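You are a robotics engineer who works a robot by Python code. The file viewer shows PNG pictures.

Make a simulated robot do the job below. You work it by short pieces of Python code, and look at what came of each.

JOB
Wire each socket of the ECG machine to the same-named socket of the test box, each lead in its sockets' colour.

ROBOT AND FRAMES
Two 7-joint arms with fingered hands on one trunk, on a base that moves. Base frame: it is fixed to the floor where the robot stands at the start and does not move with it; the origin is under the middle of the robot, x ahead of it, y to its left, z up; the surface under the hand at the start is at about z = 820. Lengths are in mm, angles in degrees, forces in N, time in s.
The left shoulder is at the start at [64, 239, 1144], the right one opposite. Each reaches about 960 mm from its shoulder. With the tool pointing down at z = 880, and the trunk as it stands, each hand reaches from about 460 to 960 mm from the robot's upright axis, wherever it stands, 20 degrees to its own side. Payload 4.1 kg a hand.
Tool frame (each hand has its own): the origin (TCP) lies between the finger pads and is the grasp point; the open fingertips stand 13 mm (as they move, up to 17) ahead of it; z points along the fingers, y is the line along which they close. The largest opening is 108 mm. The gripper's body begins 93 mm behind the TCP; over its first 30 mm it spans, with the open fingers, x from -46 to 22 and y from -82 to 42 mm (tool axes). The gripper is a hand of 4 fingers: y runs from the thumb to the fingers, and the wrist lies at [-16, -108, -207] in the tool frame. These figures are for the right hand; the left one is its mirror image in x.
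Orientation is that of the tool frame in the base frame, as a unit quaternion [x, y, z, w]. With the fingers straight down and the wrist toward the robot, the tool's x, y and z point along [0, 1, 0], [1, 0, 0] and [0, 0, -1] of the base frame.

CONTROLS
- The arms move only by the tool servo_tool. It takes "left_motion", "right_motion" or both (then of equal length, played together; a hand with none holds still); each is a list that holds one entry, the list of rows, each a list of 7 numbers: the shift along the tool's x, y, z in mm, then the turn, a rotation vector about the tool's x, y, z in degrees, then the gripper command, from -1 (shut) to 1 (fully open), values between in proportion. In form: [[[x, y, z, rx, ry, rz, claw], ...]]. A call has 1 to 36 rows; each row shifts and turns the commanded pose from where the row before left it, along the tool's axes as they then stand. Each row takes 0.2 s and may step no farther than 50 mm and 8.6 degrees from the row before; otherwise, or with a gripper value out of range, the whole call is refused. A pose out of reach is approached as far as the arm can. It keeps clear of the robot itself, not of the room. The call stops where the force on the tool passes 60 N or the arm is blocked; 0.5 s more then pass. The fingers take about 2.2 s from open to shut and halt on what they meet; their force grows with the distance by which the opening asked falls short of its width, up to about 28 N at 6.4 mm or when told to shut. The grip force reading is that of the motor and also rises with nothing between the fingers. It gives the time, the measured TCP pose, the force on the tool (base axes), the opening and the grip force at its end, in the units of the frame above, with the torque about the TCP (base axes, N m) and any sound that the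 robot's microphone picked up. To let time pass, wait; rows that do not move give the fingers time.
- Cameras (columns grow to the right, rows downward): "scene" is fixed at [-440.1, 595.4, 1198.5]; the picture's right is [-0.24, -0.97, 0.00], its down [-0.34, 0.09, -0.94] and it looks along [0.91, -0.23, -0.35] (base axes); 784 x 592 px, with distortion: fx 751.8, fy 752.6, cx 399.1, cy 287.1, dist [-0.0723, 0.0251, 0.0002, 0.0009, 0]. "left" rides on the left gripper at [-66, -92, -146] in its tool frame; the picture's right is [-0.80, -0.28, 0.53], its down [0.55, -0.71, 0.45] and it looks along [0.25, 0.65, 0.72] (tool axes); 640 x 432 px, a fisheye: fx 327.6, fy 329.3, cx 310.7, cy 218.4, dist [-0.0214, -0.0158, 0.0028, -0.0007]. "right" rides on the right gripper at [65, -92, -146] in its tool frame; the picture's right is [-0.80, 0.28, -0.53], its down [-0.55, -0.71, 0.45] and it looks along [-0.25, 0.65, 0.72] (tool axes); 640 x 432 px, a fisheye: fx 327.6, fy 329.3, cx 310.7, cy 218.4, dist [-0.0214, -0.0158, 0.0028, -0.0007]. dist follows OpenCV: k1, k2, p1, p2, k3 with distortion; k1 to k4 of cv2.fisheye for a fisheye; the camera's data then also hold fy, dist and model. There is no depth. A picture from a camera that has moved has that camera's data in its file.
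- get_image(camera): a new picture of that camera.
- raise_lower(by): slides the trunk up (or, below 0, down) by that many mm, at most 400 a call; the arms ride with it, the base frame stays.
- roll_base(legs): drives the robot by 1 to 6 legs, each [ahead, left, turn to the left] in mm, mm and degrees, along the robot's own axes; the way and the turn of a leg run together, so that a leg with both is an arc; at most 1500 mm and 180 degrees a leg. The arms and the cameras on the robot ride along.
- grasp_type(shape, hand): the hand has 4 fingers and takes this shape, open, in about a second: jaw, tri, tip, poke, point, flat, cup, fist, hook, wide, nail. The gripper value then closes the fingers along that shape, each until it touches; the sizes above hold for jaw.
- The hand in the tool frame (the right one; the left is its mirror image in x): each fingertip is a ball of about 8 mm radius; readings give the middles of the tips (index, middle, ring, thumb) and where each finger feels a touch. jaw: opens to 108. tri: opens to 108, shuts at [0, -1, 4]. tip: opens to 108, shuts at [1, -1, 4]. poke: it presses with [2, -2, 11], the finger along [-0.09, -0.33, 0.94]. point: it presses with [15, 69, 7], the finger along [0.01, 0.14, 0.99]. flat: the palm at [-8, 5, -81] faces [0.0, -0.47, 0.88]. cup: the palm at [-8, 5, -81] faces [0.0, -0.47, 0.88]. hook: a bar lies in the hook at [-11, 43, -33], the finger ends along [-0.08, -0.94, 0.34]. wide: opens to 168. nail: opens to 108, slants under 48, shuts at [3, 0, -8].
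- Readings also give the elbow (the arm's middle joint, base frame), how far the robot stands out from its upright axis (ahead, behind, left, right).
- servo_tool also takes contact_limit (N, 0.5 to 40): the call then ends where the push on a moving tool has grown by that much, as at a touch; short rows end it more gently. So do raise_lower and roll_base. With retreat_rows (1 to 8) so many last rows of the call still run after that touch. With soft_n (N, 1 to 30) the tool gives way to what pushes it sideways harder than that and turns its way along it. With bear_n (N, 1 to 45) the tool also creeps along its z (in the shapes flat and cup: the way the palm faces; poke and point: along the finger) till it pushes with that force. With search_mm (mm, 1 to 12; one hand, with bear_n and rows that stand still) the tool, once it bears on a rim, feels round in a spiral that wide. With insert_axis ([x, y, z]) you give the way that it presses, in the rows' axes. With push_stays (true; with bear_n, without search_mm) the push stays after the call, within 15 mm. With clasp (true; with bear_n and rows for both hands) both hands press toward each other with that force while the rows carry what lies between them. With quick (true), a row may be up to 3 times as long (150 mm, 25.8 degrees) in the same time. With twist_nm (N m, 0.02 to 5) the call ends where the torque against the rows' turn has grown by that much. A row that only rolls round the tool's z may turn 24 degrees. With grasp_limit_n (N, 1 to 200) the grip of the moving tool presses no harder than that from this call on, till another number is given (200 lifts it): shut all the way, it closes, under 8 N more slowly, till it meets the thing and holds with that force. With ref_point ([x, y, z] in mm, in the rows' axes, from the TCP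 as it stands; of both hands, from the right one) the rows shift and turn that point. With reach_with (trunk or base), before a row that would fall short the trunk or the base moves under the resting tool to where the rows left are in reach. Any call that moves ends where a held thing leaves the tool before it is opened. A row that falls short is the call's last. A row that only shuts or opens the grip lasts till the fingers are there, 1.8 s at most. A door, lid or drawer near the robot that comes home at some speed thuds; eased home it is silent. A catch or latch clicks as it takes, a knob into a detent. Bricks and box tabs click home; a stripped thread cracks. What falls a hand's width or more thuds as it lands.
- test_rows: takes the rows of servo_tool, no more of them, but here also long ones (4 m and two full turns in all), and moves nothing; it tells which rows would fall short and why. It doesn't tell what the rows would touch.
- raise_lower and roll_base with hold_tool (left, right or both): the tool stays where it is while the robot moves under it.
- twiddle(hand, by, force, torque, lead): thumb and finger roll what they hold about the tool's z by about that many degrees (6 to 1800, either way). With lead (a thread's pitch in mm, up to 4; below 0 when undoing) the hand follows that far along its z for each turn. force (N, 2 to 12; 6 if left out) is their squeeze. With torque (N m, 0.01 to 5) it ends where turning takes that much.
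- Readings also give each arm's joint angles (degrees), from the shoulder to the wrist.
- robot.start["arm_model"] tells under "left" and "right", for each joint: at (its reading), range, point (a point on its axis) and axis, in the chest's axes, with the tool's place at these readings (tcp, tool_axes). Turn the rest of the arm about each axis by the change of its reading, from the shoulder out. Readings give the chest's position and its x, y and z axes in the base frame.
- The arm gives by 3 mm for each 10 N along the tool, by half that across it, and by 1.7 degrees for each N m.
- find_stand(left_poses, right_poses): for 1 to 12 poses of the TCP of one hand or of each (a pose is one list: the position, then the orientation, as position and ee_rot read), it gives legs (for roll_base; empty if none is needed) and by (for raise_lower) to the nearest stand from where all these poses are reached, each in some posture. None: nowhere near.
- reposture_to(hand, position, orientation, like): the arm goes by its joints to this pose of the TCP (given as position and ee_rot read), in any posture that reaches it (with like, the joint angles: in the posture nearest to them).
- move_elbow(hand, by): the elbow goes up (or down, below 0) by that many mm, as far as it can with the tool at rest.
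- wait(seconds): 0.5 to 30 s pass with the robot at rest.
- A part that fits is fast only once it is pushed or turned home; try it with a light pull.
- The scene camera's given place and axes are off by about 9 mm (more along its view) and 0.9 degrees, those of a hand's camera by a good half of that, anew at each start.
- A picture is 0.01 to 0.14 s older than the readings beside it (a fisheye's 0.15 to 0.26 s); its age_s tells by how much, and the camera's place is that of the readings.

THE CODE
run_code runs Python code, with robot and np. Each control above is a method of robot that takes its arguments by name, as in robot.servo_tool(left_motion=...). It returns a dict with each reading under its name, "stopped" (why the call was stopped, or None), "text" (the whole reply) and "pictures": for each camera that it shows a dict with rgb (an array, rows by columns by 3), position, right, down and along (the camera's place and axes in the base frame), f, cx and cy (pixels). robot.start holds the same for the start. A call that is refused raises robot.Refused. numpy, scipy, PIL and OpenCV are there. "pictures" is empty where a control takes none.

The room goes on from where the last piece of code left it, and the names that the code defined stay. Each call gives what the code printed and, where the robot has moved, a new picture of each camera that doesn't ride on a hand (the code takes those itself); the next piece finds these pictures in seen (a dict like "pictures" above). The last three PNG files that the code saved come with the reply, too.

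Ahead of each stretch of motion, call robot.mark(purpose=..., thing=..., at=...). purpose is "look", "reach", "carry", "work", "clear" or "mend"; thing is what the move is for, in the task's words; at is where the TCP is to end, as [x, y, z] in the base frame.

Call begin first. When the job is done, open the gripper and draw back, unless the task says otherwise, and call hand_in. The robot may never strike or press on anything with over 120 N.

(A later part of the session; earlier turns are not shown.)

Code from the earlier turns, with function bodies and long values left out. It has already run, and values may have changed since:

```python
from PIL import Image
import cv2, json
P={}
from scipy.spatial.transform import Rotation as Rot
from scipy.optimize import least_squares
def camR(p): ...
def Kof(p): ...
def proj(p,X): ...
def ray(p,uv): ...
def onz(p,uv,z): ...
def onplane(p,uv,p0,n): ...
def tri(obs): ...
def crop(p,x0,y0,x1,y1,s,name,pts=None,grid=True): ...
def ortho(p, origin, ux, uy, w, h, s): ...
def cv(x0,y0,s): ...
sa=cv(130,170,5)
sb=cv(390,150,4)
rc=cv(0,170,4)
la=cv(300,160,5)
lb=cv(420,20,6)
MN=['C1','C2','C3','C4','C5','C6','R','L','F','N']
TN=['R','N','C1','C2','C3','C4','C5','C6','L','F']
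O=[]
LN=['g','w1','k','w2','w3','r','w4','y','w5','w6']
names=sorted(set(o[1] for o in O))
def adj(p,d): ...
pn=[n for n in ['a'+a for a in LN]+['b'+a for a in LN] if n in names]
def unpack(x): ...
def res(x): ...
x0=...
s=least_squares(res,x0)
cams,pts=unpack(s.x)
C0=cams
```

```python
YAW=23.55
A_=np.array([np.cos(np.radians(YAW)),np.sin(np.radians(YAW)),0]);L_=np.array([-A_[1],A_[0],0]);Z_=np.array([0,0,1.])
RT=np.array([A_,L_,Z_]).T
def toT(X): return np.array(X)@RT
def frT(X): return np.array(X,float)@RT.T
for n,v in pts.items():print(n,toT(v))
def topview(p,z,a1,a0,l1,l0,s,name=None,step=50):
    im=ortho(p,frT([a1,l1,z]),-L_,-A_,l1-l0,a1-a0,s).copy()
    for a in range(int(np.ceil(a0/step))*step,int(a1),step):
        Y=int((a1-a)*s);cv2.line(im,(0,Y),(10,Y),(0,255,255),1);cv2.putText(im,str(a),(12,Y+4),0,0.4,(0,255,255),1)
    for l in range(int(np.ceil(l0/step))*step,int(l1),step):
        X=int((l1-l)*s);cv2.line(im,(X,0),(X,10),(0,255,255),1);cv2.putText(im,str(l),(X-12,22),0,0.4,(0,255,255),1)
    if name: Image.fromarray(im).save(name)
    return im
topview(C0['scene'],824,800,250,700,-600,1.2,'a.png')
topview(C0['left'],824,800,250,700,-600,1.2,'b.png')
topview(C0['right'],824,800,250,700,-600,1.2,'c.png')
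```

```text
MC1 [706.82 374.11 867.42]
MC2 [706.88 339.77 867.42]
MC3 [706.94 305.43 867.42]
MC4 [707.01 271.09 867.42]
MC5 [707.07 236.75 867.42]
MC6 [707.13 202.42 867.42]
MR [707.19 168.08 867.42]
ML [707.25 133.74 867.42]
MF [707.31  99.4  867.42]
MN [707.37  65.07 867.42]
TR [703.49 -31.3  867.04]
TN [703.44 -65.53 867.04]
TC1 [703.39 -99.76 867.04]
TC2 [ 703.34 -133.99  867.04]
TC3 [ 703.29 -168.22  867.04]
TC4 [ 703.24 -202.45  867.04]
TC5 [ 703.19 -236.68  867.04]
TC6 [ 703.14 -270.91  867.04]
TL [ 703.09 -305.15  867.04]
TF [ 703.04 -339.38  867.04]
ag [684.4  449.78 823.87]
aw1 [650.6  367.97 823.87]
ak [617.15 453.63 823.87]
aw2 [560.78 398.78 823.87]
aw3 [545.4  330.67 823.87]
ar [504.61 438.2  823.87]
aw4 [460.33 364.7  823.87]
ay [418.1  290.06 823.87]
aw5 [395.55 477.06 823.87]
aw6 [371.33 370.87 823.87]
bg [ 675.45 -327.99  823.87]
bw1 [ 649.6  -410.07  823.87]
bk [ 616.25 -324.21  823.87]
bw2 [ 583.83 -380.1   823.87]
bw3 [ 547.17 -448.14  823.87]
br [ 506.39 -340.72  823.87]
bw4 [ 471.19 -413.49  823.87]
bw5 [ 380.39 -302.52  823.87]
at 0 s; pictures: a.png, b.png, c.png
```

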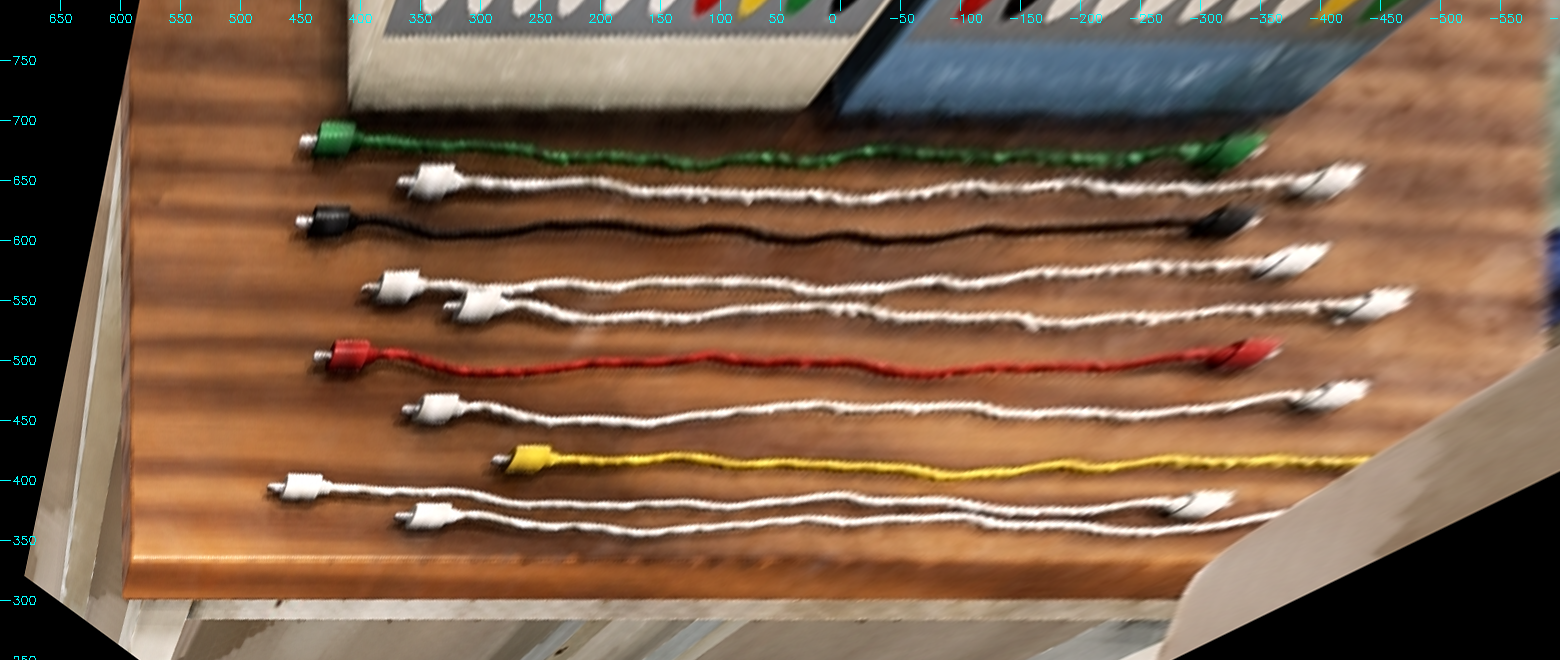

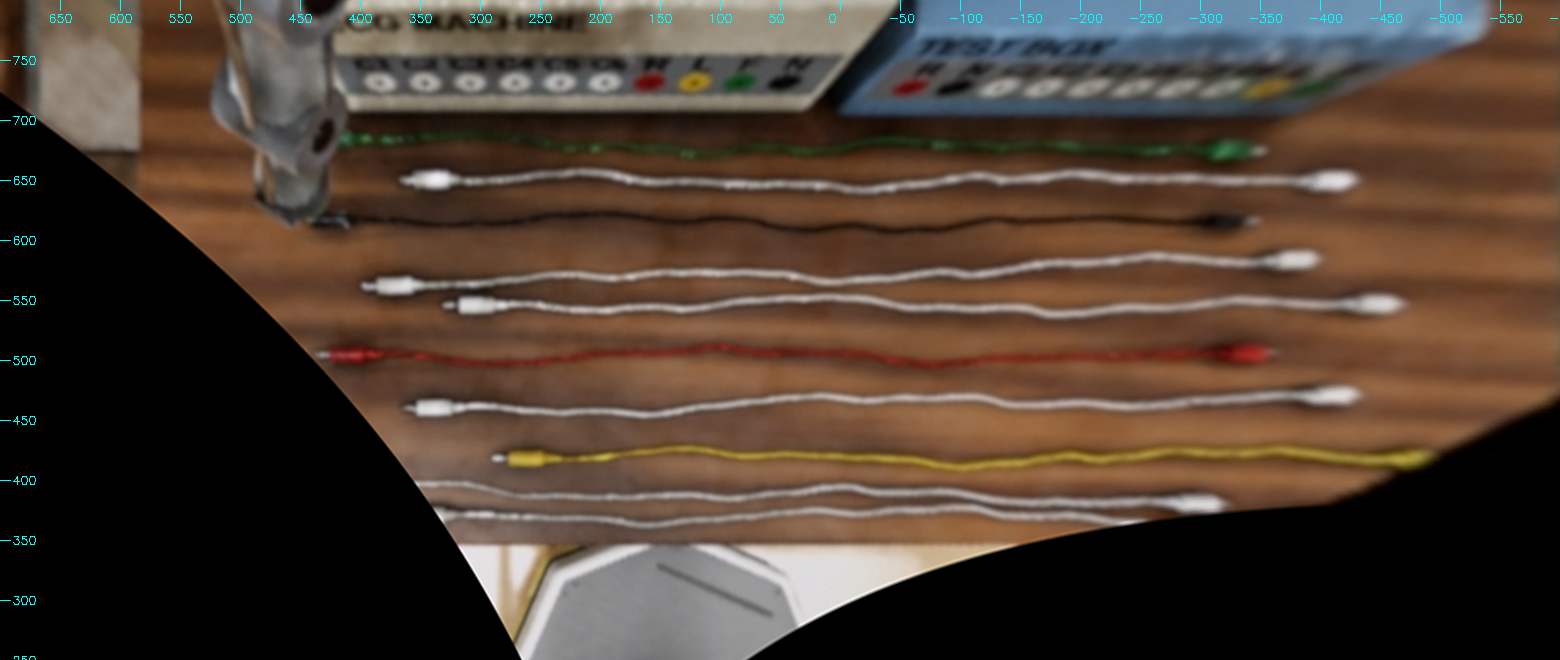

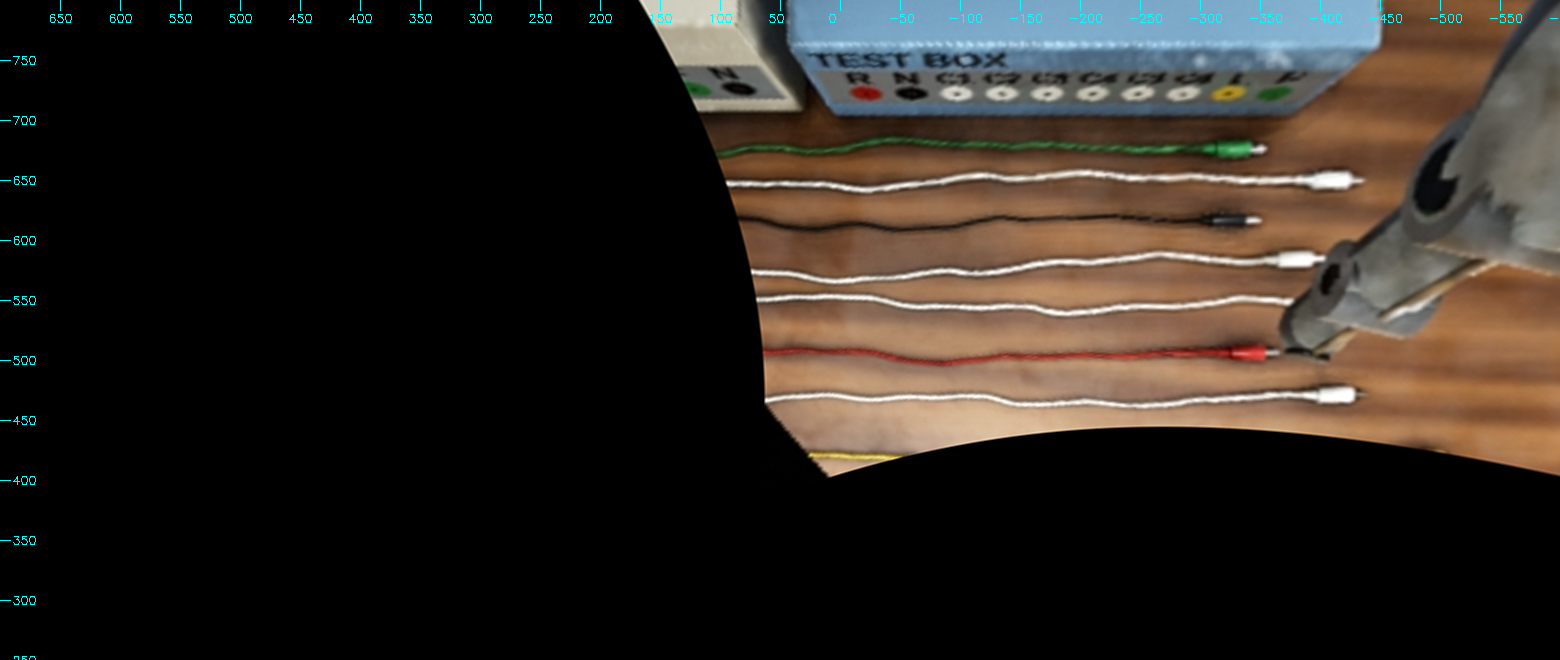

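```python
import time
AM=robot.start['arm_model']
def fk(side,q):
    m=AM[side];R=np.eye(3);t=np.zeros(3);ps=[];ax=[]
    for i in range(7):
        a=np.array(m['axis'][i]);a=a/np.linalg.norm(a);p=np.array(m['point'][i])
        ps.append(R@p+t);ax.append(R@a)
        Ri=Rot.from_rotvec(a*np.radians(q[i]-m['at'][i])).as_matrix()
        t=t+R@(p-Ri@p);R=R@Ri
    return R@np.array(m['tcp'])+t,R@np.array(m['tool_axes']).T,np.array(ps),np.array(ax)
def ik(side,p,R,q0,w=0.02,qref=None):
    rg=np.array(AM[side]['range']);mid=rg.mean(1);half=(rg[:,1]-rg[:,0])/2
    def f(q):
        a,b,ps,_=fk(side,q)
        r=[a-p,np.degrees(Rot.from_matrix(b@R.T).as_rotvec())*3,((q-mid)/half)**3*1.0]
        if qref is not None:r.append((q-qref)*w)
        return np.concatenate(r)
    s=least_squares(f,np.clip(q0,rg[:,0]+1,rg[:,1]-1),bounds=(rg[:,0],rg[:,1]),max_nfev=60)
    a,b,ps,_=fk(side,s.x)
    return s.x,np.linalg.norm(a-p),np.min(np.minimum(s.x-rg[:,0],rg[:,1]-s.x)),ps
def gripR(side,head,th,roll=0):
    # pin heading (deg, table frame), pin on the index side, tool leaning back by th; result in table frame
    d=np.array([np.cos(np.radians(head)),np.sin(np.radians(head)),0]);t=np.radians(th)
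    z=d*np.sin(t)-Z_*np.cos(t);xi=d*np.cos(t)+Z_*np.sin(t)
    x=xi if side=='right' else -xi
    R=np.array([x,np.cross(z,x),z]).T
    return Rot.from_rotvec(d*np.radians(roll)).as_matrix()@R
_,_,ps,_=fk('left',AM['left']['at']);print(np.linalg.norm(np.diff(ps,axis=0),axis=1),np.linalg.norm(ps[3]-ps[1]),np.linalg.norm(ps[5]-ps[3]))
# box corners
for nm,uv,Aa in [('M top left',sa(105,278),707),('M top right',sa(1342,68),707),('M bot left',sa(155,760),707),('M bot right',sa(1342,468),707),('T top left',sb(90,175),703.3),('T top right',sb(740,68),703.3),('T bot left',sb(90,445),703.3),('T bot right',sb(722,292),703.3)]:
    print(nm,toT(onplane(C0['scene'],uv,frT([Aa,0,0]),A_)[0]))
ims=[]
for a,l in [(395,450),(504,410),(418,265),(684,420)]:
    # side view plane through the plug axis, facing the camera
    c=frT([a,l,824]);v=c-C0['scene']['position'];v-=L_*(v@L_);v/=np.linalg.norm(v);up=np.cross(v,L_)
    ims.append(ortho(C0['scene'],c+L_*40+up*15,-L_,-up,80,30,10))
Image.fromarray(np.vstack(ims)).save('a.png')
```

```text
[ 73.56 114.91 269.81 110.24 233.79  55.02] 384.1693767077225 343.8617454733806
M top left [707.   409.94 952.09]
M top right [707.    31.26 951.78]
M bot left [707.   411.22 826.37]
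M bot right [707.    30.86 826.15]
T top left [703.3    6.99 933.54]
T top right [ 703.3  -372.1   929.64]
T bot left [703.3    5.77 825.84]
T bot right [ 703.3  -372.15  824.56]
at 0 s; pictures: a.png
```

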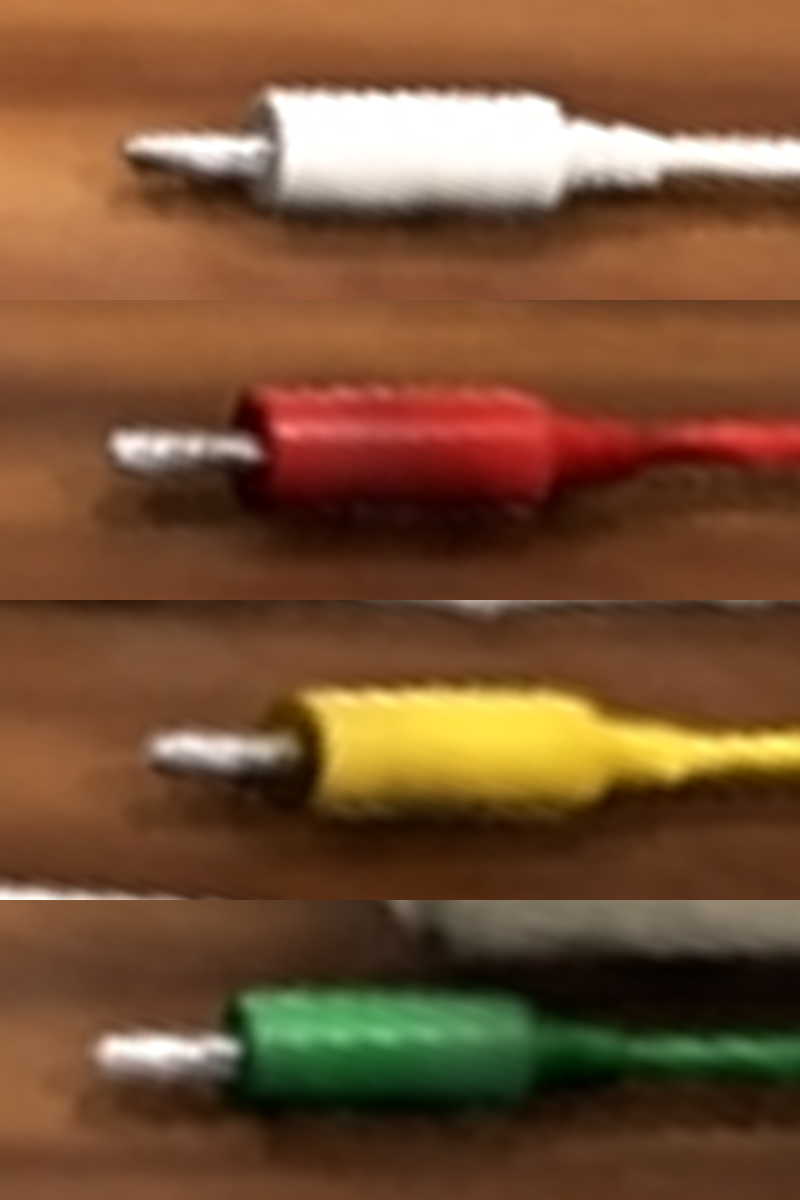

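```python
def chestT(a,l,hd,zc):
    Rz=Rot.from_euler('z',hd,degrees=True).as_matrix()
    return np.array([a,l,0.])+Rz@np.array([5,3,zc]),Rz
def evalstand(side,poses,a,l,hd,zc,q0,verbose=False):
    c,Rz=chestT(a,l,hd,zc);out=[];q=np.array(q0,float)
    for p,R in poses:
        q,e,mg,ps=ik(side,Rz.T@(np.array(p)-c),Rz.T@R,q)
        out.append((e,mg,(Rz@ps[3]+c)[2]))
        if verbose:print(np.round(p),np.round(q),round(e,1),round(mg),'elbow',np.round(Rz@ps[3]+c),'wrist',np.round(Rz@ps[5]+c))
    o=np.array(out);return o[:,0].max(),o[:,1].min(),o[:,2].min()
TH=20
def posesY(side):
    if side=='left':
        pk=[(650,-410),(675,-328),(547,-448),(418,-475),(375,-405),(380,-302)];so=[-339,-200,-31];h=-90
    else:
        pk=[(650,337),(660,420),(545,300),(418,260),(371,340),(395,447)];so=[374,200,65];h=90
    return [((a,l,830),gripR(side,h,TH)) for a,l in pk]+[((560,pk[-1][1],890),gripR(side,h/2,TH))]+[((685,l,868),gripR(side,0,TH)) for l in so]+[((630,so[-1],880),gripR(side,0,TH))]
qL=np.array([98.4,37.2,54.4,89.4,112.5,-99.8,112.7]);print(fk('left',qL)[:2])
import itertools
rs=[]
for a,l,hd,zc in itertools.product([-100,0],[-100,-250,-400],[0,-20,-40],[1144,1280]):
    rs.append((a,l,hd,zc)+evalstand('left',posesY('left'),a,l,hd,zc,[50,40,30,90,60,-60,30]))
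print(np.array(rs))
```

```text
(array([314.25, 358.17, 514.13]), array([[ 0.02,  0.64, -0.76],
       [-0.38, -0.7 , -0.6 ],
       [-0.93,  0.3 ,  0.23]]))
[[-100.   -100.      0.   1144.     44.42    0.    988.4 ]
 [-100.   -100.      0.   1280.     60.92    0.    974.53]
 [-100.   -100.    -20.   1144.     65.1     0.    942.08]
 [-100.   -100.    -20.   1280.     24.23    6.81  919.56]
 [-100.   -100.    -40.   1144.     13.25    0.    865.68]
 [-100.   -100.    -40.   1280.      0.01   14.88  900.59]
 [-100.   -250.      0.   1144.     51.67    0.    927.94]
 [-100.   -250.      0.   1280.     21.28    6.2   933.68]
 [-100.   -250.    -20.   1144.      0.04    3.05  789.23]
 [-100.   -250.    -20.   1280.      0.01   15.7   908.19]
 [-100.   -250.    -40.   1144.     18.08    0.    763.38]
 [-100.   -250.    -40.   1280.      0.01   10.84  904.42]
 [-100.   -400.      0.   1144.      0.02    2.17  912.52]
 [-100.   -400.      0.   1280.      0.03   14.66  931.95]
 [-100.   -400.    -20.   1144.     15.9     0.    762.09]
 [-100.   -400.    -20.   1280.      0.02   11.28  915.5 ]
 [-100.   -400.    -40.   1144.     32.41    0.    774.51]
 [-100.   -400.    -40.   1280.      0.05    8.2   929.93]
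 [   0.   -100.      0.   1144.     18.31    0.    979.64]
 [   0.   -100.      0.   1280.     31.39    0.    918.73]
 [   0.   -100.    -20.   1144.     25.29    0.    927.45]
 [   0.   -100.    -20.   1280.     20.93    0.    898.16]
 [   0.   -100.    -40.   1144.      0.01    0.    771.6 ]
 [   0.   -100.    -40.   1280.      0.      7.27  899.95]
 [   0.   -250.      0.   1144.      6.4     0.    772.56]
 [   0.   -250.      0.   1280.      0.02    8.47  900.54]
 [   0.   -250.    -20.   1144.      1.21    0.    771.83]
 [   0.   -250.    -20.   1280.      0.01    6.67  897.21]
 [   0.   -250.    -40.   1144.     28.29    0.    772.52]
 [   0.   -250.    -40.   1280.      0.01    7.5   897.32]
 [   0.   -400.      0.   1144.     17.08    0.    763.43]
 [   0.   -400.      0.   1280.      0.01    8.87  906.05]
 [   0.   -400.    -20.   1144.     49.37    0.    764.41]
 [   0.   -400.    -20.   1280.      0.01    5.04  897.28]
 [   0.   -400.    -40.   1144.     45.6     0.    763.32]
 [   0.   -400.    -40.   1280.      0.02    4.83  922.6 ]]
at 0 s; pictures: none, as the robot has not moved
```

```python
def rodr(a,t):
    K=np.array([[0,-a[2],a[1]],[a[2],0,-a[0]],[-a[1],a[0],0]]);return np.eye(3)+np.sin(t)*K+(1-np.cos(t))*K@K
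MM={s:dict(a=[np.array(v)/np.linalg.norm(v) for v in AM[s]['axis']],p=[np.array(v) for v in AM[s]['point']],at=np.array(AM[s]['at']),rg=np.array(AM[s]['range']),tcp=np.array(AM[s]['tcp']),R=Rot.from_matrix(np.array(AM[s]['tool_axes']).T).as_matrix()) for s in AM}
def fk(side,q):
    m=MM[side];R=np.eye(3);t=np.zeros(3);ps=np.zeros((7,3));ax=np.zeros((7,3));dq=np.radians(np.array(q)-m['at'])
    for i in range(7):
        a=m['a'][i];p=m['p'][i];ps[i]=R@p+t;ax[i]=R@a
        Ri=rodr(a,dq[i]);t=t+R@(p-Ri@p);R=R@Ri
    return R@m['tcp']+t,R@m['R'],ps,ax
def ikf(side,p,R,q,it=40,null=None):
    q=np.array(q,float)
    for k in range(it):
        a,b,ps,ax=fk(side,q)
        e=np.r_[p-a,cv2.Rodrigues(R@b.T)[0].ravel()*200]
        J=np.vstack([np.cross(ax,a-ps).T,ax.T*200])
        if np.linalg.norm(e)<0.05:break
        d=J.T@np.linalg.solve(J@J.T+np.eye(6)*100,e)
        n=np.abs(d).max()
        if n>0.5:d*=0.5/n
        q+=np.degrees(d)
    return q,np.linalg.norm(e),J,ps
def selfmotion(side,p,R,q,step=10,n=45):
    q,e,J,ps=ikf(side,p,R,q,80)
    if e>1:return []
    out=[];v0=None
    for k in range(n):
        qq=(q+180)%360-180;rg=MM[side]['rg']
        for flip in (0,1):
            q2=qq.copy()
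            if flip: q2[4]=(q2[4]+360)%360-180;q2[5]*=-1;q2[6]=(q2[6]+360)%360-180
            out.append((np.minimum(q2-rg[:,0],rg[:,1]-q2).min(),q2,ps[3].copy()))
        v=np.linalg.svd(J)[2][-1]
        if v0 is not None and v@v0<0:v=-v
        v0=v
        q,e,J,ps=ikf(side,p,R,q+v*step*1.6,6)
    return out
def best(side,pose,a,l,hd,zc,zmin=1020):
    c,Rz=chestT(a,l,hd,zc)
    o=selfmotion(side,Rz.T@(np.array(pose[0])-c),Rz.T@pose[1],MM[side]['at'] if side=='right' else [60,40,50,90,100,-90,40])
    o=[x for x in o if x[2][2]+zc>zmin]
    if not o:return (-99,None,None)
    return max(o,key=lambda x:x[0])
t=time.time()
for a,l,hd,zc in itertools.product([-100,0],[-100,-250,-400],[0,-20,-40],[1200,1330]):
    print(a,l,hd,zc,np.round([best('left',ps_,a,l,hd,zc)[0] for ps_ in posesY('left')]))
print(time.time()-t)
```

```text
-100 -100 0 1200 [-99.  19.  10.  10.  20.  34.  24. -99. -99.  30.  28.]
-100 -100 0 1330 [-99. -99. -99.   1.  15.  30.  15. -99. -99. -99.  32.]
-100 -100 -20 1200 [ 43.  54.  41.  34.  26.  21.  33. -99.  28.  31.  26.]
-100 -100 -20 1330 [ 24.  43.  31.  27.  35.  35.  34. -99. -99.  32.  29.]
-100 -100 -40 1200 [52. 49. 39. 25. 19.  8. 34. 27. 26. 28. 25.]
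-100 -100 -40 1330 [ 58.  63.  49.  35.  28.  29.  35. -99.  30.  34.  29.]
-100 -250 0 1200 [ 35.  45.  36.  33.  28.  18. -24. -99.  30.  33.  32.]
-100 -250 0 1330 [ 22.  33.  28.  27.  37.  37.  34. -99. -99.  37.  32.]
-100 -250 -20 1200 [54. 52. 41. 27. 14.  6. 37. 28. 30. 31. 29.]
-100 -250 -20 1330 [ 54.  62.  51.  39.  34.  26.  31. -99.  32.  38.  38.]
-100 -250 -40 1200 [38. 37. 25. 14.  3. -3. 10. 26. 30. 38. 21.]
-100 -250 -40 1330 [57. 55. 45. 33. 24. 19. 16. 29. 35. 35. 42.]
-100 -400 0 1200 [-2. 61. 42. 24. 14. 11. 26. 30. 32. 36. 35.]
-100 -400 0 1330 [ 46.  51.  49.  43.  32.  29.  30. -99.  36.  37.  35.]
-100 -400 -20 1200 [42. 45. 27. 11.  3.  3. 15. 31. 31. 41. 40.]
-100 -400 -20 1330 [60. 62. 45. 31. 23. 21. 25. 32. 37. 42. 31.]
-100 -400 -40 1200 [31. 37. 16.  1. -4.  0. 16. 26. 36. 37. 26.]
-100 -400 -40 1330 [48. 52. 34. 22. 17. 19. 23. 32. 33. 46. 32.]
0 -100 0 1200 [ 18.  30.  15.   8.  15.  22.  24. -99.  18.  29.  30.]
0 -100 0 1330 [  3.  20.   6.   2.  13.  28.  18. -99. -99.  31.  29.]
0 -100 -20 1200 [45. 48. 38. 28. 25. 11. 28. 22. 25. 24. 23.]
0 -100 -20 1330 [ 37.  48.  32.  23.  25.  23.  29. -99.  30.  29.  27.]
0 -100 -40 1200 [39. 33. 28. 24. 13.  1. 29. 23. 27. 18. 19.]
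0 -100 -40 1330 [48. 51. 37. 24. 16. 15. 31. 26. 28. 29. 23.]
0 -250 0 1200 [42. 50. 37. 28. 18.  7. 36. 20. 28. 27. 27.]
0 -250 0 1330 [ 33.  43.  31.  26.  31.  27.  33. -99.  30.  31.  28.]
0 -250 -20 1200 [37. 33. 28. 17.  7. -3. 10. 25. 24. 30. 29.]
0 -250 -20 1330 [55. 51. 43. 28. 24. 20. 20. 28. 29. 34. 31.]
0 -250 -40 1200 [ 22.  21.  13.   6.  -4. -10.  -3.  27.  19.  14.  18.]
0 -250 -40 1330 [41. 39. 34. 20. 17. 16. 11. 28. 28. 27. 18.]
0 -400 0 1200 [40. 41. 26. 13.  2. -0. 12. 29. 28. 37. 33.]
0 -400 0 1330 [53. 58. 45. 32. 23. 19. 21. 31. 30. 38. 35.]
0 -400 -20 1200 [26. 28. 13.  2. -6. -6. -0. 24. 31. 38. 18.]
0 -400 -20 1330 [43. 44. 32. 23. 17. 15. 16. 29. 34. 35. 21.]
0 -400 -40 1200 [ 16.  25.   4.  -7. -11.  -6.  -1.  18.  14.  34.  27.]
0 -400 -40 1330 [33. 38. 23. 17. 14. 15. 12. 28. 27. 29. 27.]
34.10192632675171
at 0 s; pictures: none, as the robot has not moved
```

```python
robot.mark(purpose="reach",thing="plug of the first white lead",at=[float(v) for v in frT([650,-405,830])])
r=robot.grasp_type(shape='tip',hand='left')
print(r['text'])
def snap(c):
    return robot.get_image(camera=c)['pictures'][c]
p=snap('left');crop(p,0,0,640,432,2,'a.png')
```

```text
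time: 0.9
left_position: [376.6, 483.7, 1213.5]
left_ee_rot: [0.707, 0.707, -0.001, 0.0]
left_ft_force: [-0.2, -0.1, -0.2]
left_torque: [-0.06, 0.02, -0.01]
left_finger_gap: 102.4
left_grasp_force: 0.2
left_shape: tip
left_fingertips: [[-0.5, 60.7, 2.2], [9.7, -3.7, -45.7], [27.5, -8.5, -56.6], [7.0, -60.6, 1.5]]
left_joint angles: [-16.3, 91.3, 68.9, 128.7, 103.5, -100.0, 38.1]
left_elbow: [54.8, 621.3, 1183.9]
right_position: [612.2, 22.7, 1149.3]
right_ee_rot: [0.707, 0.707, -0.002, 0.0]
right_ft_force: [-0.7, 1.2, -0.4]
right_torque: [0.01, 0.01, 0.02]
right_finger_gap: 107.7
right_grasp_force: 0.1
right_shape: jaw
right_fingertips: [[9.7, 61.0, 4.5], [-9.6, 61.8, 4.0], [-27.7, 62.7, -0.1], [-6.9, -60.8, 1.3]]
right_joint angles: [98.4, 37.2, -54.4, 89.3, -112.4, 99.9, -112.7]
right_elbow: [455.1, -310.4, 1269.1]
trunk travel left (down, up): [-650.0, 290.0]
robot x, y, heading: [-0.8, -0.7, 0.0]
stands out: [695.0, 289.0, 698.0, 385.0]
chest position: [4.1, 2.5, 1144.1]
chest axes: [[1.0, 0.0, -0.0031], [0.0, 1.0, -0.0019], [0.0031, 0.0019, 1.0]]
at 1 s; pictures: scene, a.png
```

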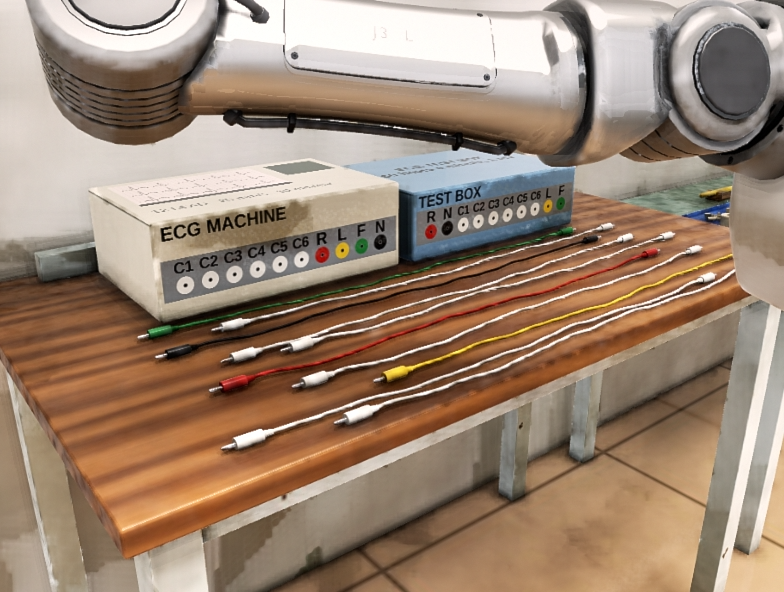

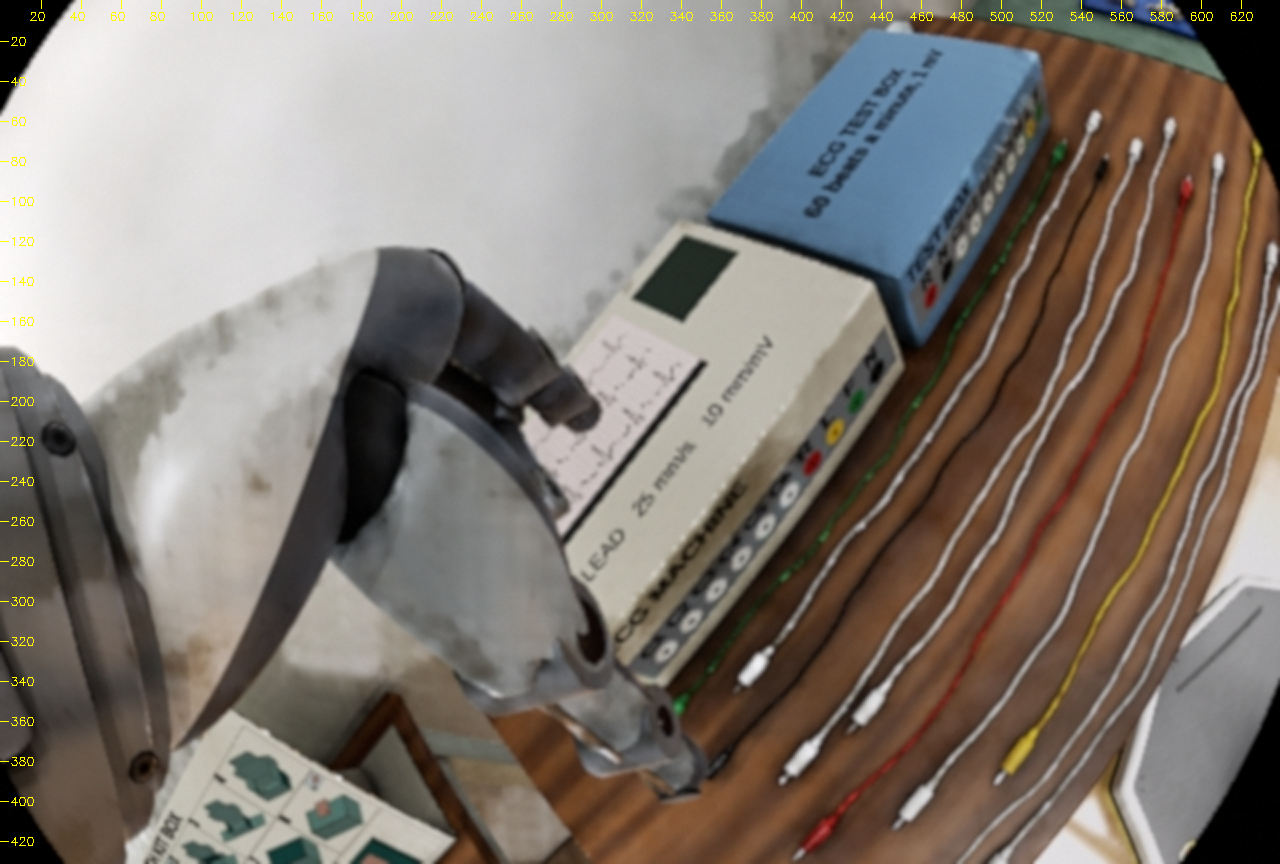

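```python
TH=30
for a,l,hd,zc in itertools.product([-60,0],[-150,-230],[-23.55,-35],[1230,1290,1350]):
    print(a,l,hd,zc,np.round([best('left',ps_,a,l,hd,zc)[0] for ps_ in posesY('left')]))
for ps_ in posesY('left'):
    b=best('left',ps_,-20,-200,-23.55,1300);print(ps_[0],round(b[0]),np.round(b[1]),np.round(b[2]))
lp=[list(map(float,np.r_[frT(p),Rot.from_matrix(RT@R).as_quat()])) for p,R in posesY('left')]
print(robot.find_stand(left_poses=lp)['text'])
```

```text
-60 -150 -23.55 1230 [55. 53. 42. 31. 20. 14. 33. 27. 25. 25. 26.]
-60 -150 -23.55 1290 [51. 58. 46. 31. 30. 23. 32. 28. 29. 29. 25.]
-60 -150 -23.55 1350 [ 46.  54.  43.  36.  41.  34.  30. -99.  29.  32.  27.]
-60 -150 -35 1230 [49. 44. 39. 20. 18.  8. 17. 26. 23. 26. 17.]
-60 -150 -35 1290 [57. 53. 46. 30. 27. 18. 19. 28. 27. 27. 23.]
-60 -150 -35 1350 [53. 62. 51. 39. 38. 30. 18. 29. 29. 32. 28.]
-60 -230 -23.55 1230 [49. 46. 38. 25. 16.  7. 17. 24. 25. 31. 25.]
-60 -230 -23.55 1290 [58. 55. 47. 35. 25. 18. 15. 26. 29. 35. 25.]
-60 -230 -23.55 1350 [55. 62. 49. 45. 36. 29. 19. 28. 30. 36. 27.]
-60 -230 -35 1230 [40. 39. 30. 20.  9.  3. 10. 24. 23. 26. 15.]
-60 -230 -35 1290 [49. 47. 38. 29. 20. 14. 16. 25. 28. 27. 22.]
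-60 -230 -35 1350 [59. 57. 49. 40. 31. 25. 18. 27. 30. 26. 28.]
0 -150 -23.55 1230 [49. 43. 40. 25. 17.  9. 32. 27. 26. 25. 17.]
0 -150 -23.55 1290 [49. 52. 39. 29. 23. 20. 31. 24. 24. 26. 22.]
0 -150 -23.55 1350 [47. 55. 41. 34. 35. 31. 20. 27. 27. 27. 22.]
0 -150 -35 1230 [39. 35. 30. 15. 12.  5. 11. 23. 23. 18.  8.]
0 -150 -35 1290 [49. 43. 37. 26. 15. 16. 17. 24. 26. 24. 15.]
0 -150 -35 1350 [52. 53. 46. 31. 29. 27. 19. 28. 28. 28. 23.]
0 -230 -23.55 1230 [39. 36. 30. 22. 12.  4. 10. 26. 24. 22. 12.]
0 -230 -23.55 1290 [48. 45. 39. 24. 22. 14. 17. 26. 25. 25. 18.]
0 -230 -23.55 1350 [54. 55. 50. 36. 33. 26. 15. 26. 25. 25. 25.]
0 -230 -35 1230 [31. 30. 23. 13.  6.  0.  3. 23. 21. 16.  9.]
0 -230 -35 1290 [40. 38. 32. 24. 17. 12. 10. 26. 25. 22. 13.]
0 -230 -35 1350 [50. 48. 42. 35. 29. 24. 18. 25. 27. 29. 21.]
(650, -410, 830) 55 [ 38.  32. -67.  88.   5. -53. 114.] [ 325.  387. -248.]
(675, -328, 830) 52 [ 27.  35. -50.  92.   7. -51.  97.] [ 263.  420. -278.]
(547, -448, 830) 47 [ 35.  26. -71.  97.  -3. -66. 120.] [ 309.  358. -278.]
(418, -475, 830) 31 [ 44.  22. -92. 105.  -6. -82. 141.] [ 346.  319. -259.]
(375, -405, 830) 25 [  42.   28. -100.  117.  -12.  -88.  147.] [ 332.  363. -255.]
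(380, -302, 830) 19 [ 24.  42. -90. 125. -23. -80. 136.] [ 224.  461. -272.]
(560, -302, 890) 19 [  84.   34. -127.  121. -145.   89.   25.] [458. 328. -11.]
(685, -339, 868) 25 [  82.   17. -115.   73. -105.   90.   24.] [465. 222. -54.]
(685, -200, 868) 26 [  82.   35. -121.   97. -113.   86.   32.] [454. 342. -18.]
(685, -31, 868) 27 [  80.   53. -120.   90. -121.   77.   13.] [406. 446.  13.]
(630, -31, 880) 22 [  70.   61. -117.  120.   46.  -93. -145.] [360. 500. -20.]
legs: [[0.0, -75.0, 0.0], [0.0, 0.0, -30.0]]
by: 0.0
at 1 s; pictures: scene
```

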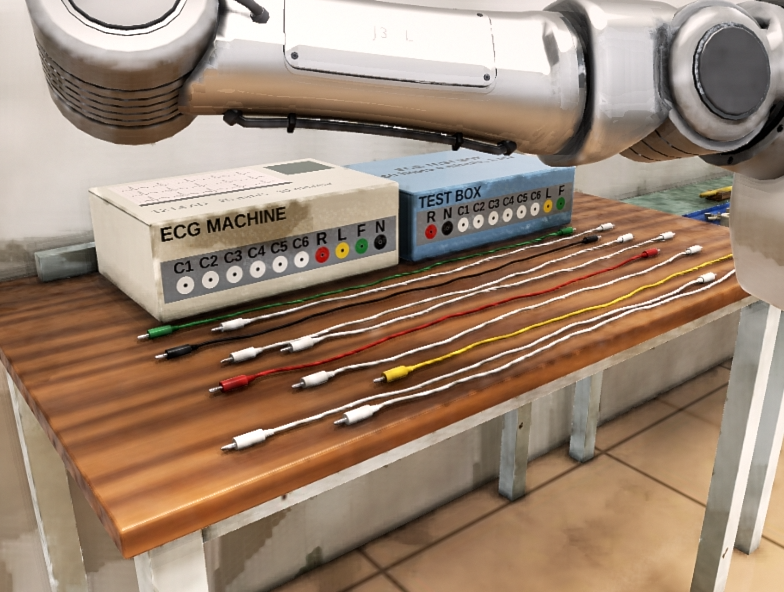

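```python
def listman(side,pose,a,l,hd,zc,mmin=0,zmin=960):
    c,Rz=chestT(a,l,hd,zc)
    o=selfmotion(side,Rz.T@(np.array(pose[0])-c),Rz.T@pose[1],MM[side]['at'] if side=='right' else [60,40,50,90,100,-90,40],step=12,n=40)
    print('pose',pose[0])
    for m,q,e in sorted(o,key=lambda x:(x[1][5]>0,x[2][2])):
        if m>mmin and e[2]+zc>zmin:print('  ',round(m),np.round(q),np.round(Rz@e+c))
PP=posesY('left')
for i in [0,5,7,9]:
    listman('left',PP[i],-40,-170,-23.55,1320)
```

```text
pose (650, -410, 830)
   21 [ 24.  -2. -18.  73.  -8. -52.  64.] [275. -87. 983.]
   22 [ 24.  -1. -20.  74.  -7. -52.  65.] [279. -82. 983.]
   13 [ 24. -10.  -8.  73. -11. -51.  53.] [ 251. -123.  987.]
   12 [ 24. -11.  -6.  73. -12. -51.  52.] [ 248. -128.  988.]
   29 [ 26.   6. -30.  74.  -4. -52.  76.] [307. -50. 989.]
   30 [ 26.   7. -32.  75.  -3. -52.  77.] [312. -46. 991.]
   6 [ 25. -17.   4.  72. -15. -50.  42.] [ 231. -163.  999.]
   5 [ 26. -18.   6.  72. -15. -49.  41.] [ 229. -168. 1002.]
   37 [ 29.  14. -42.  75.  -0. -51.  88.] [ 343.  -19. 1005.]
   38 [ 30.  15. -43.  75.   0. -51.  89.] [ 348.  -16. 1008.]
   43 [ 34.  20. -53.  76.   3. -50. 100.] [ 379.    3. 1031.]
   44 [ 35.  21. -55.  76.   3. -50. 102.] [ 384.    5. 1035.]
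   49 [ 40.  26. -65.  77.   5. -48. 112.] [ 414.   15. 1063.]
   49 [ 41.  26. -67.  77.   5. -48. 114.] [ 418.   15. 1068.]
   48 [ 47.  30. -78.  78.   6. -46. 124.] [ 444.   16. 1099.]
   46 [ 48.  30. -79.  78.   6. -46. 126.] [ 448.   16. 1104.]
   35 [ 54.  32. -90.  78.   7. -44. 137.] [ 469.    9. 1137.]
   34 [ 55.  32. -92.  78.   7. -44. 138.] [ 472.    7. 1142.]
   23 [  61.   32. -102.   78.    7.  -42.  149.] [ 488.   -7. 1175.]
   21 [  62.   32. -104.   78.    7.  -42.  151.] [ 490.   -9. 1180.]
   10 [  68.   31. -114.   78.    6.  -39.  162.] [ 500.  -30. 1210.]
   1 [  81.   25. -137.   76.    2.  -35. -171.] [ 504.  -90. 1269.]
pose (380, -302, 830)
   27 [  5.  29. -65. 117. -25. -70. 110.] [230. 147. 974.]
   7 [-25. -16. -28. 116. -23. -53.  43.] [-34. -48. 975.]
   3 [-26. -20. -26. 116. -22. -53.  39.] [-42. -67. 983.]
   26 [ 14.  34. -75. 118. -23. -74. 121.] [ 291.  150. 1001.]
   26 [ 24.  38. -86. 118. -21. -77. 133.] [ 347.  141. 1032.]
   25 [ 34.  39. -97. 119. -19. -79. 144.] [ 396.  121. 1066.]
   17 [  44.   39. -108.  119.  -16.  -81.  155.] [ 437.   90. 1103.]
   6 [  54.   37. -119.  120.  -13.  -83.  166.] [ 469.   50. 1141.]
   2 [  72.   27. -140.  121.   -7.  -84. -170.] [ 498.  -55. 1216.]
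   9 [  5.  29. -65. 117. 155.  70. -70.] [230. 147. 974.]
   7 [ -25.  -16.  -28.  116.  157.   53. -137.] [-34. -48. 975.]
   3 [ -26.  -20.  -26.  116.  158.   53. -141.] [-42. -67. 983.]
   7 [ 14.  34. -75. 118. 157.  74. -59.] [ 291.  150. 1001.]
   5 [ 24.  38. -86. 118. 159.  77. -47.] [ 347.  141. 1032.]
   3 [ 34.  39. -97. 119. 161.  79. -36.] [ 396.  121. 1066.]
   0 [  44.   39. -108.  119.  164.   81.  -25.] [ 437.   90. 1103.]
pose (685, -339, 868)
   14 [ 50.  -9. -26.  35. -23. -99. 158.] [ 343. -202. 1087.]
   10 [  50.   -5.  -38.   38.  -10. -102.  162.] [ 358. -188. 1088.]
   10 [ 50. -13. -13.  32. -36. -96. 156.] [ 332. -216. 1090.]
   5 [  52.   -1.  -50.   41.    3. -104.  167.] [ 376. -174. 1094.]
   7 [ 50. -16.   0.  30. -49. -93. 153.] [ 322. -228. 1095.]
   4 [ 52. -19.  14.  29. -62. -89. 152.] [ 315. -239. 1101.]
   1 [ 53. -22.  27.  28. -74. -86. 151.] [ 310. -249. 1108.]
   1 [  68.   10.  -94.   54.   54.  -99. -171.] [ 446. -158. 1177.]
   5 [  74.   10. -106.   55.   66.  -93. -167.] [ 453. -170. 1207.]
   8 [  80.    9. -118.   56.   78.  -86. -164.] [ 452. -190. 1236.]
   9 [  85.    5. -129.   57.   90.  -79. -163.] [ 442. -214. 1258.]
   6 [  89.    1. -141.   56.  102.  -72. -164.] [ 425. -239. 1273.]
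   7 [ 50.  -9. -26.  35. 157.  99. -22.] [ 343. -202. 1087.]
   10 [ 50. -13. -13.  32. 144.  96. -24.] [ 332. -216. 1090.]
   7 [ 50. -16.   0.  30. 131.  93. -27.] [ 322. -228. 1095.]
   4 [ 52. -19.  14.  29. 118.  89. -28.] [ 315. -239. 1101.]
   1 [ 53. -22.  27.  28. 106.  86. -29.] [ 310. -249. 1108.]
   10 [  58.    6.  -72.   48. -151.  105.   -2.] [ 415. -154. 1124.]
   13 [  63.    9.  -83.   51. -138.  102.    4.] [ 433. -152. 1148.]
   16 [  68.   10.  -94.   54. -126.   99.    9.] [ 446. -158. 1177.]
   22 [  74.   10. -106.   55. -114.   93.   13.] [ 453. -170. 1207.]
   29 [  80.    9. -118.   56. -102.   86.   16.] [ 452. -190. 1236.]
   18 [  85.    5. -129.   57.  -90.   79.   17.] [ 442. -214. 1258.]
   6 [  89.    1. -141.   56.  -78.   72.   16.] [ 425. -239. 1273.]
pose (685, -31, 868)
   22 [ 17.   2.   1.  83. -43. -93. 122.] [260. -32. 965.]
   16 [ 17.  10.  -9.  85. -34. -99. 129.] [278.  14. 969.]
   17 [ 19.  -6.  12.  82. -53. -86. 116.] [247. -79. 970.]
   11 [  17.   18.  -19.   87.  -23. -104.  137.] [301.  55. 981.]
   10 [ 23. -13.  24.  81. -61. -78. 111.] [ 240. -125.  984.]
   8 [  19.   26.  -29.   89.  -13. -107.  146.] [ 326.   92. 1001.]
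   3 [ 28. -20.  37.  81. -69. -70. 108.] [ 238. -166. 1003.]
   6 [  22.   33.  -39.   92.   -2. -109.  156.] [ 353.  121. 1028.]
   6 [  26.   40.  -48.   94.    8. -109.  165.] [ 381.  143. 1061.]
   2 [  47.   54.  -83.  100.   34. -101. -170.] [ 461.  153. 1180.]
   9 [  56.   55.  -96.  101.   41.  -96. -163.] [ 482.  138. 1219.]
   15 [  65.   54. -109.  102.   47.  -89. -157.] [ 500.  115. 1258.]
   21 [  74.   52. -121.  102.   52.  -82. -151.] [ 513.   84. 1293.]
   3 [  79.   48. -120.   82.   62.  -76. -169.] [ 520.   45. 1312.]
   13 [  82.   47. -134.  103.   57.  -74. -145.] [ 521.   44. 1326.]
   6 [  85.   42. -132.   81.   70.  -68. -166.] [ 523.    5. 1335.]
   1 [  89.   41. -146.  103.   62.  -65. -140.] [ 523.   -5. 1352.]
   2 [  90.   36. -145.   80.   78.  -59. -163.] [ 520.  -40. 1352.]
   22 [ 17.   2.   1.  83. 137.  93. -58.] [260. -32. 965.]
   16 [ 17.  10.  -9.  85. 146.  99. -51.] [278.  14. 969.]
   17 [ 19.  -6.  12.  82. 127.  86. -64.] [247. -79. 970.]
   7 [ 17.  18. -19.  87. 157. 104. -43.] [301.  55. 981.]
   10 [ 23. -13.  24.  81. 119.  78. -69.] [ 240. -125.  984.]
   3 [ 28. -20.  37.  81. 111.  70. -72.] [ 238. -166. 1003.]
   2 [  32.   46.  -59.   96. -162.  108.   -6.] [ 410.  156. 1099.]
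   10 [  39.   51.  -71.   98. -153.  105.    3.] [ 436.  159. 1139.]
   14 [  47.   54.  -83.  100. -146.  101.   10.] [ 461.  153. 1180.]
   19 [  56.   55.  -96.  101. -139.   96.   17.] [ 482.  138. 1219.]
   26 [  64.   53.  -93.   84. -133.   89.    1.] [ 501.  107. 1254.]
   26 [  65.   54. -109.  102. -133.   89.   23.] [ 500.  115. 1258.]
   32 [  72.   51. -106.   83. -126.   83.    6.] [ 513.   79. 1285.]
   26 [  74.   52. -121.  102. -128.   82.   29.] [ 513.   84. 1293.]
   27 [  79.   48. -120.   82. -118.   76.   11.] [ 520.   45. 1312.]
   13 [  82.   47. -134.  103. -123.   74.   35.] [ 521.   44. 1326.]
   15 [  85.   42. -132.   81. -110.   68.   14.] [ 523.    5. 1335.]
   1 [  89.   41. -146.  103. -118.   65.   40.] [ 523.   -5. 1352.]
   2 [  90.   36. -145.   80. -102.   59.   17.] [ 520.  -40. 1352.]
at 1 s; pictures: none, as the robot has not moved
```

```python
def bestbr(side,pose,a,l,hd,zc,zmin=980,q0=None):
    c,Rz=chestT(a,l,hd,zc)
    o=selfmotion(side,Rz.T@(np.array(pose[0])-c),Rz.T@pose[1],q0,step=8,n=50)
    sg=1 if side=='left' else -1
    o=[x for x in o if x[2][2]+zc>zmin and x[1][5]*sg<0 and x[1][6]*sg>0 and abs(x[1][4])<120]
    if not o:return (-99,None,None)
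    return max(o,key=lambda x:x[0])
q0L=[35,20,-40,80,0,-70,120]
PP=[posesY('left')[i] for i in [0,3,5,6,7,8,9,10]]
t=time.time()
for a,l,hd,zc in itertools.product([-80,0],[-250,-350,-450],[0,-23.55],[1270,1340]):
    print(a,l,hd,zc,np.round([bestbr('left',ps_,a,l,hd,zc,q0=q0L)[0] for ps_ in PP]))
print(time.time()-t)
```

```text
-80 -250 0 1270 [ 35.  33.  26.  26. -99.  18.  23.   9.]
-80 -250 0 1340 [ 28.  30.  37.  32. -99.  16.  30.  20.]
-80 -250 -23.55 1270 [56. 33. 15. 13. 15.  6.  9.  3.]
-80 -250 -23.55 1340 [58. 45. 27. 23. 19. 23. 19. 19.]
-80 -350 0 1270 [49. 37. 22. 25. 17. 21. 24. 20.]
-80 -350 0 1340 [42. 44. 33. 34. 10. 26. 33. 25.]
-80 -350 -23.55 1270 [49. 23. 13. 19.  6.  6. 18. 16.]
-80 -350 -23.55 1340 [60. 35. 25. 30. 22. 15. 26. 20.]
-80 -450 0 1270 [59. 29. 22. 31. 19. 24. 35. 29.]
-80 -450 0 1340 [54. 40. 33. 41. 22. 30. 41. 32.]
-80 -450 -23.55 1270 [46. 17. 16. 18.  5. 12. 29. 25.]
-80 -450 -23.55 1340 [57. 28. 28. 29. 24. 31. 33. 37.]
0 -250 0 1270 [40. 31. 19. 12.  8.  6.  7.  0.]
0 -250 0 1340 [36. 30. 31. 24.  3. 16. 19. 12.]
0 -250 -23.55 1270 [43. 27. 10.  3. -1. -7.  2.  4.]
0 -250 -23.55 1340 [54. 40. 23. 16. 12.  9. 17.  7.]
0 -350 0 1270 [52. 28. 14. 16.  9.  4. 15.  8.]
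0 -350 0 1340 [48. 40. 26. 28. 15. 19. 24. 18.]
0 -350 -23.55 1270 [36. 17.  8. 10. -8. -3. 16. 14.]
0 -350 -23.55 1340 [47. 30. 20. 23. 17.  8. 20. 16.]
0 -450 0 1270 [48. 20. 15. 20.  4.  9. 23. 18.]
0 -450 0 1340 [59. 31. 26. 32. 18. 20. 32. 26.]
0 -450 -23.55 1270 [34. 11. 11.  8. -5.  7. 25. 23.]
0 -450 -23.55 1340 [44. 23. 24. 20.  6. 19. 36. 33.]
16.181335926055908
at 1 s; pictures: none, as the robot has not moved
```

```python
for uv in [(745,550),(581,458),(511,495)]:print('leg',toT(onz(C0['scene'],uv,0)[0]))
def fl(v): return [float(x) for x in v]
robot.mark(purpose="reach",thing="leads' plugs at the test box",at=fl(frT([560,-320,1020])))
r=robot.raise_lower(by=195);print(r['stopped'],r['chest position'])
leg=frT([-80,-440,0])
r=robot.roll_base(legs=[[float(leg[0]),float(leg[1]),0]]);print(r['text'])
S=r
PL=snap('left');PR=snap('right')
crop(PL,0,0,640,432,2,'a.png');crop(PR,0,0,640,432,2,'b.png')
```

```text
leg [ 453.45 -823.11    0.  ]
leg [ 956.16 -827.7     0.  ]
leg [ 957.54 -544.01    0.  ]
None [3.5, 2.8, 1339.1]
time: 7.4
left_position: [475.8, 62.3, 1407.7]
left_ee_rot: [0.707, 0.707, 0.0, 0.0]
left_ft_force: [0.9, 0.4, -0.3]
left_torque: [-0.01, 0.02, -0.02]
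left_finger_gap: 101.5
left_grasp_force: 0.0
left_shape: tip
left_fingertips: [[-0.5, 60.7, 2.2], [10.0, -4.0, -51.2], [27.4, -7.9, -60.3], [7.0, -60.6, 1.5]]
left_joint angles: [-16.3, 91.2, 69.0, 128.6, 103.6, -100.1, 38.0]
left_elbow: [152.5, 200.1, 1378.5]
right_position: [712.4, -400.0, 1345.1]
right_ee_rot: [0.707, 0.707, -0.002, 0.0]
right_ft_force: [-0.5, 0.7, -0.1]
right_torque: [0.0, -0.02, 0.0]
right_finger_gap: 107.7
right_grasp_force: 0.1
right_shape: jaw
right_fingertips: [[9.7, 61.0, 4.5], [-9.6, 61.8, 4.0], [-27.7, 62.7, -0.1], [-6.9, -60.8, 1.3]]
right_joint angles: [98.6, 37.2, -54.4, 89.2, -112.3, 99.8, -112.8]
right_elbow: [550.5, -736.0, 1461.9]
trunk travel left (down, up): [-844.0, 96.0]
robot x, y, heading: [101.5, -418.4, 0.1]
stands out: [695.0, 289.0, 698.0, 385.0]
chest position: [103.5, -418.9, 1337.5]
chest axes: [[1.0, -0.0005, -0.0031], [0.0005, 1.0, -0.0016], [0.0031, 0.0016, 1.0]]
at 8 s; pictures: scene, a.png, b.png
```

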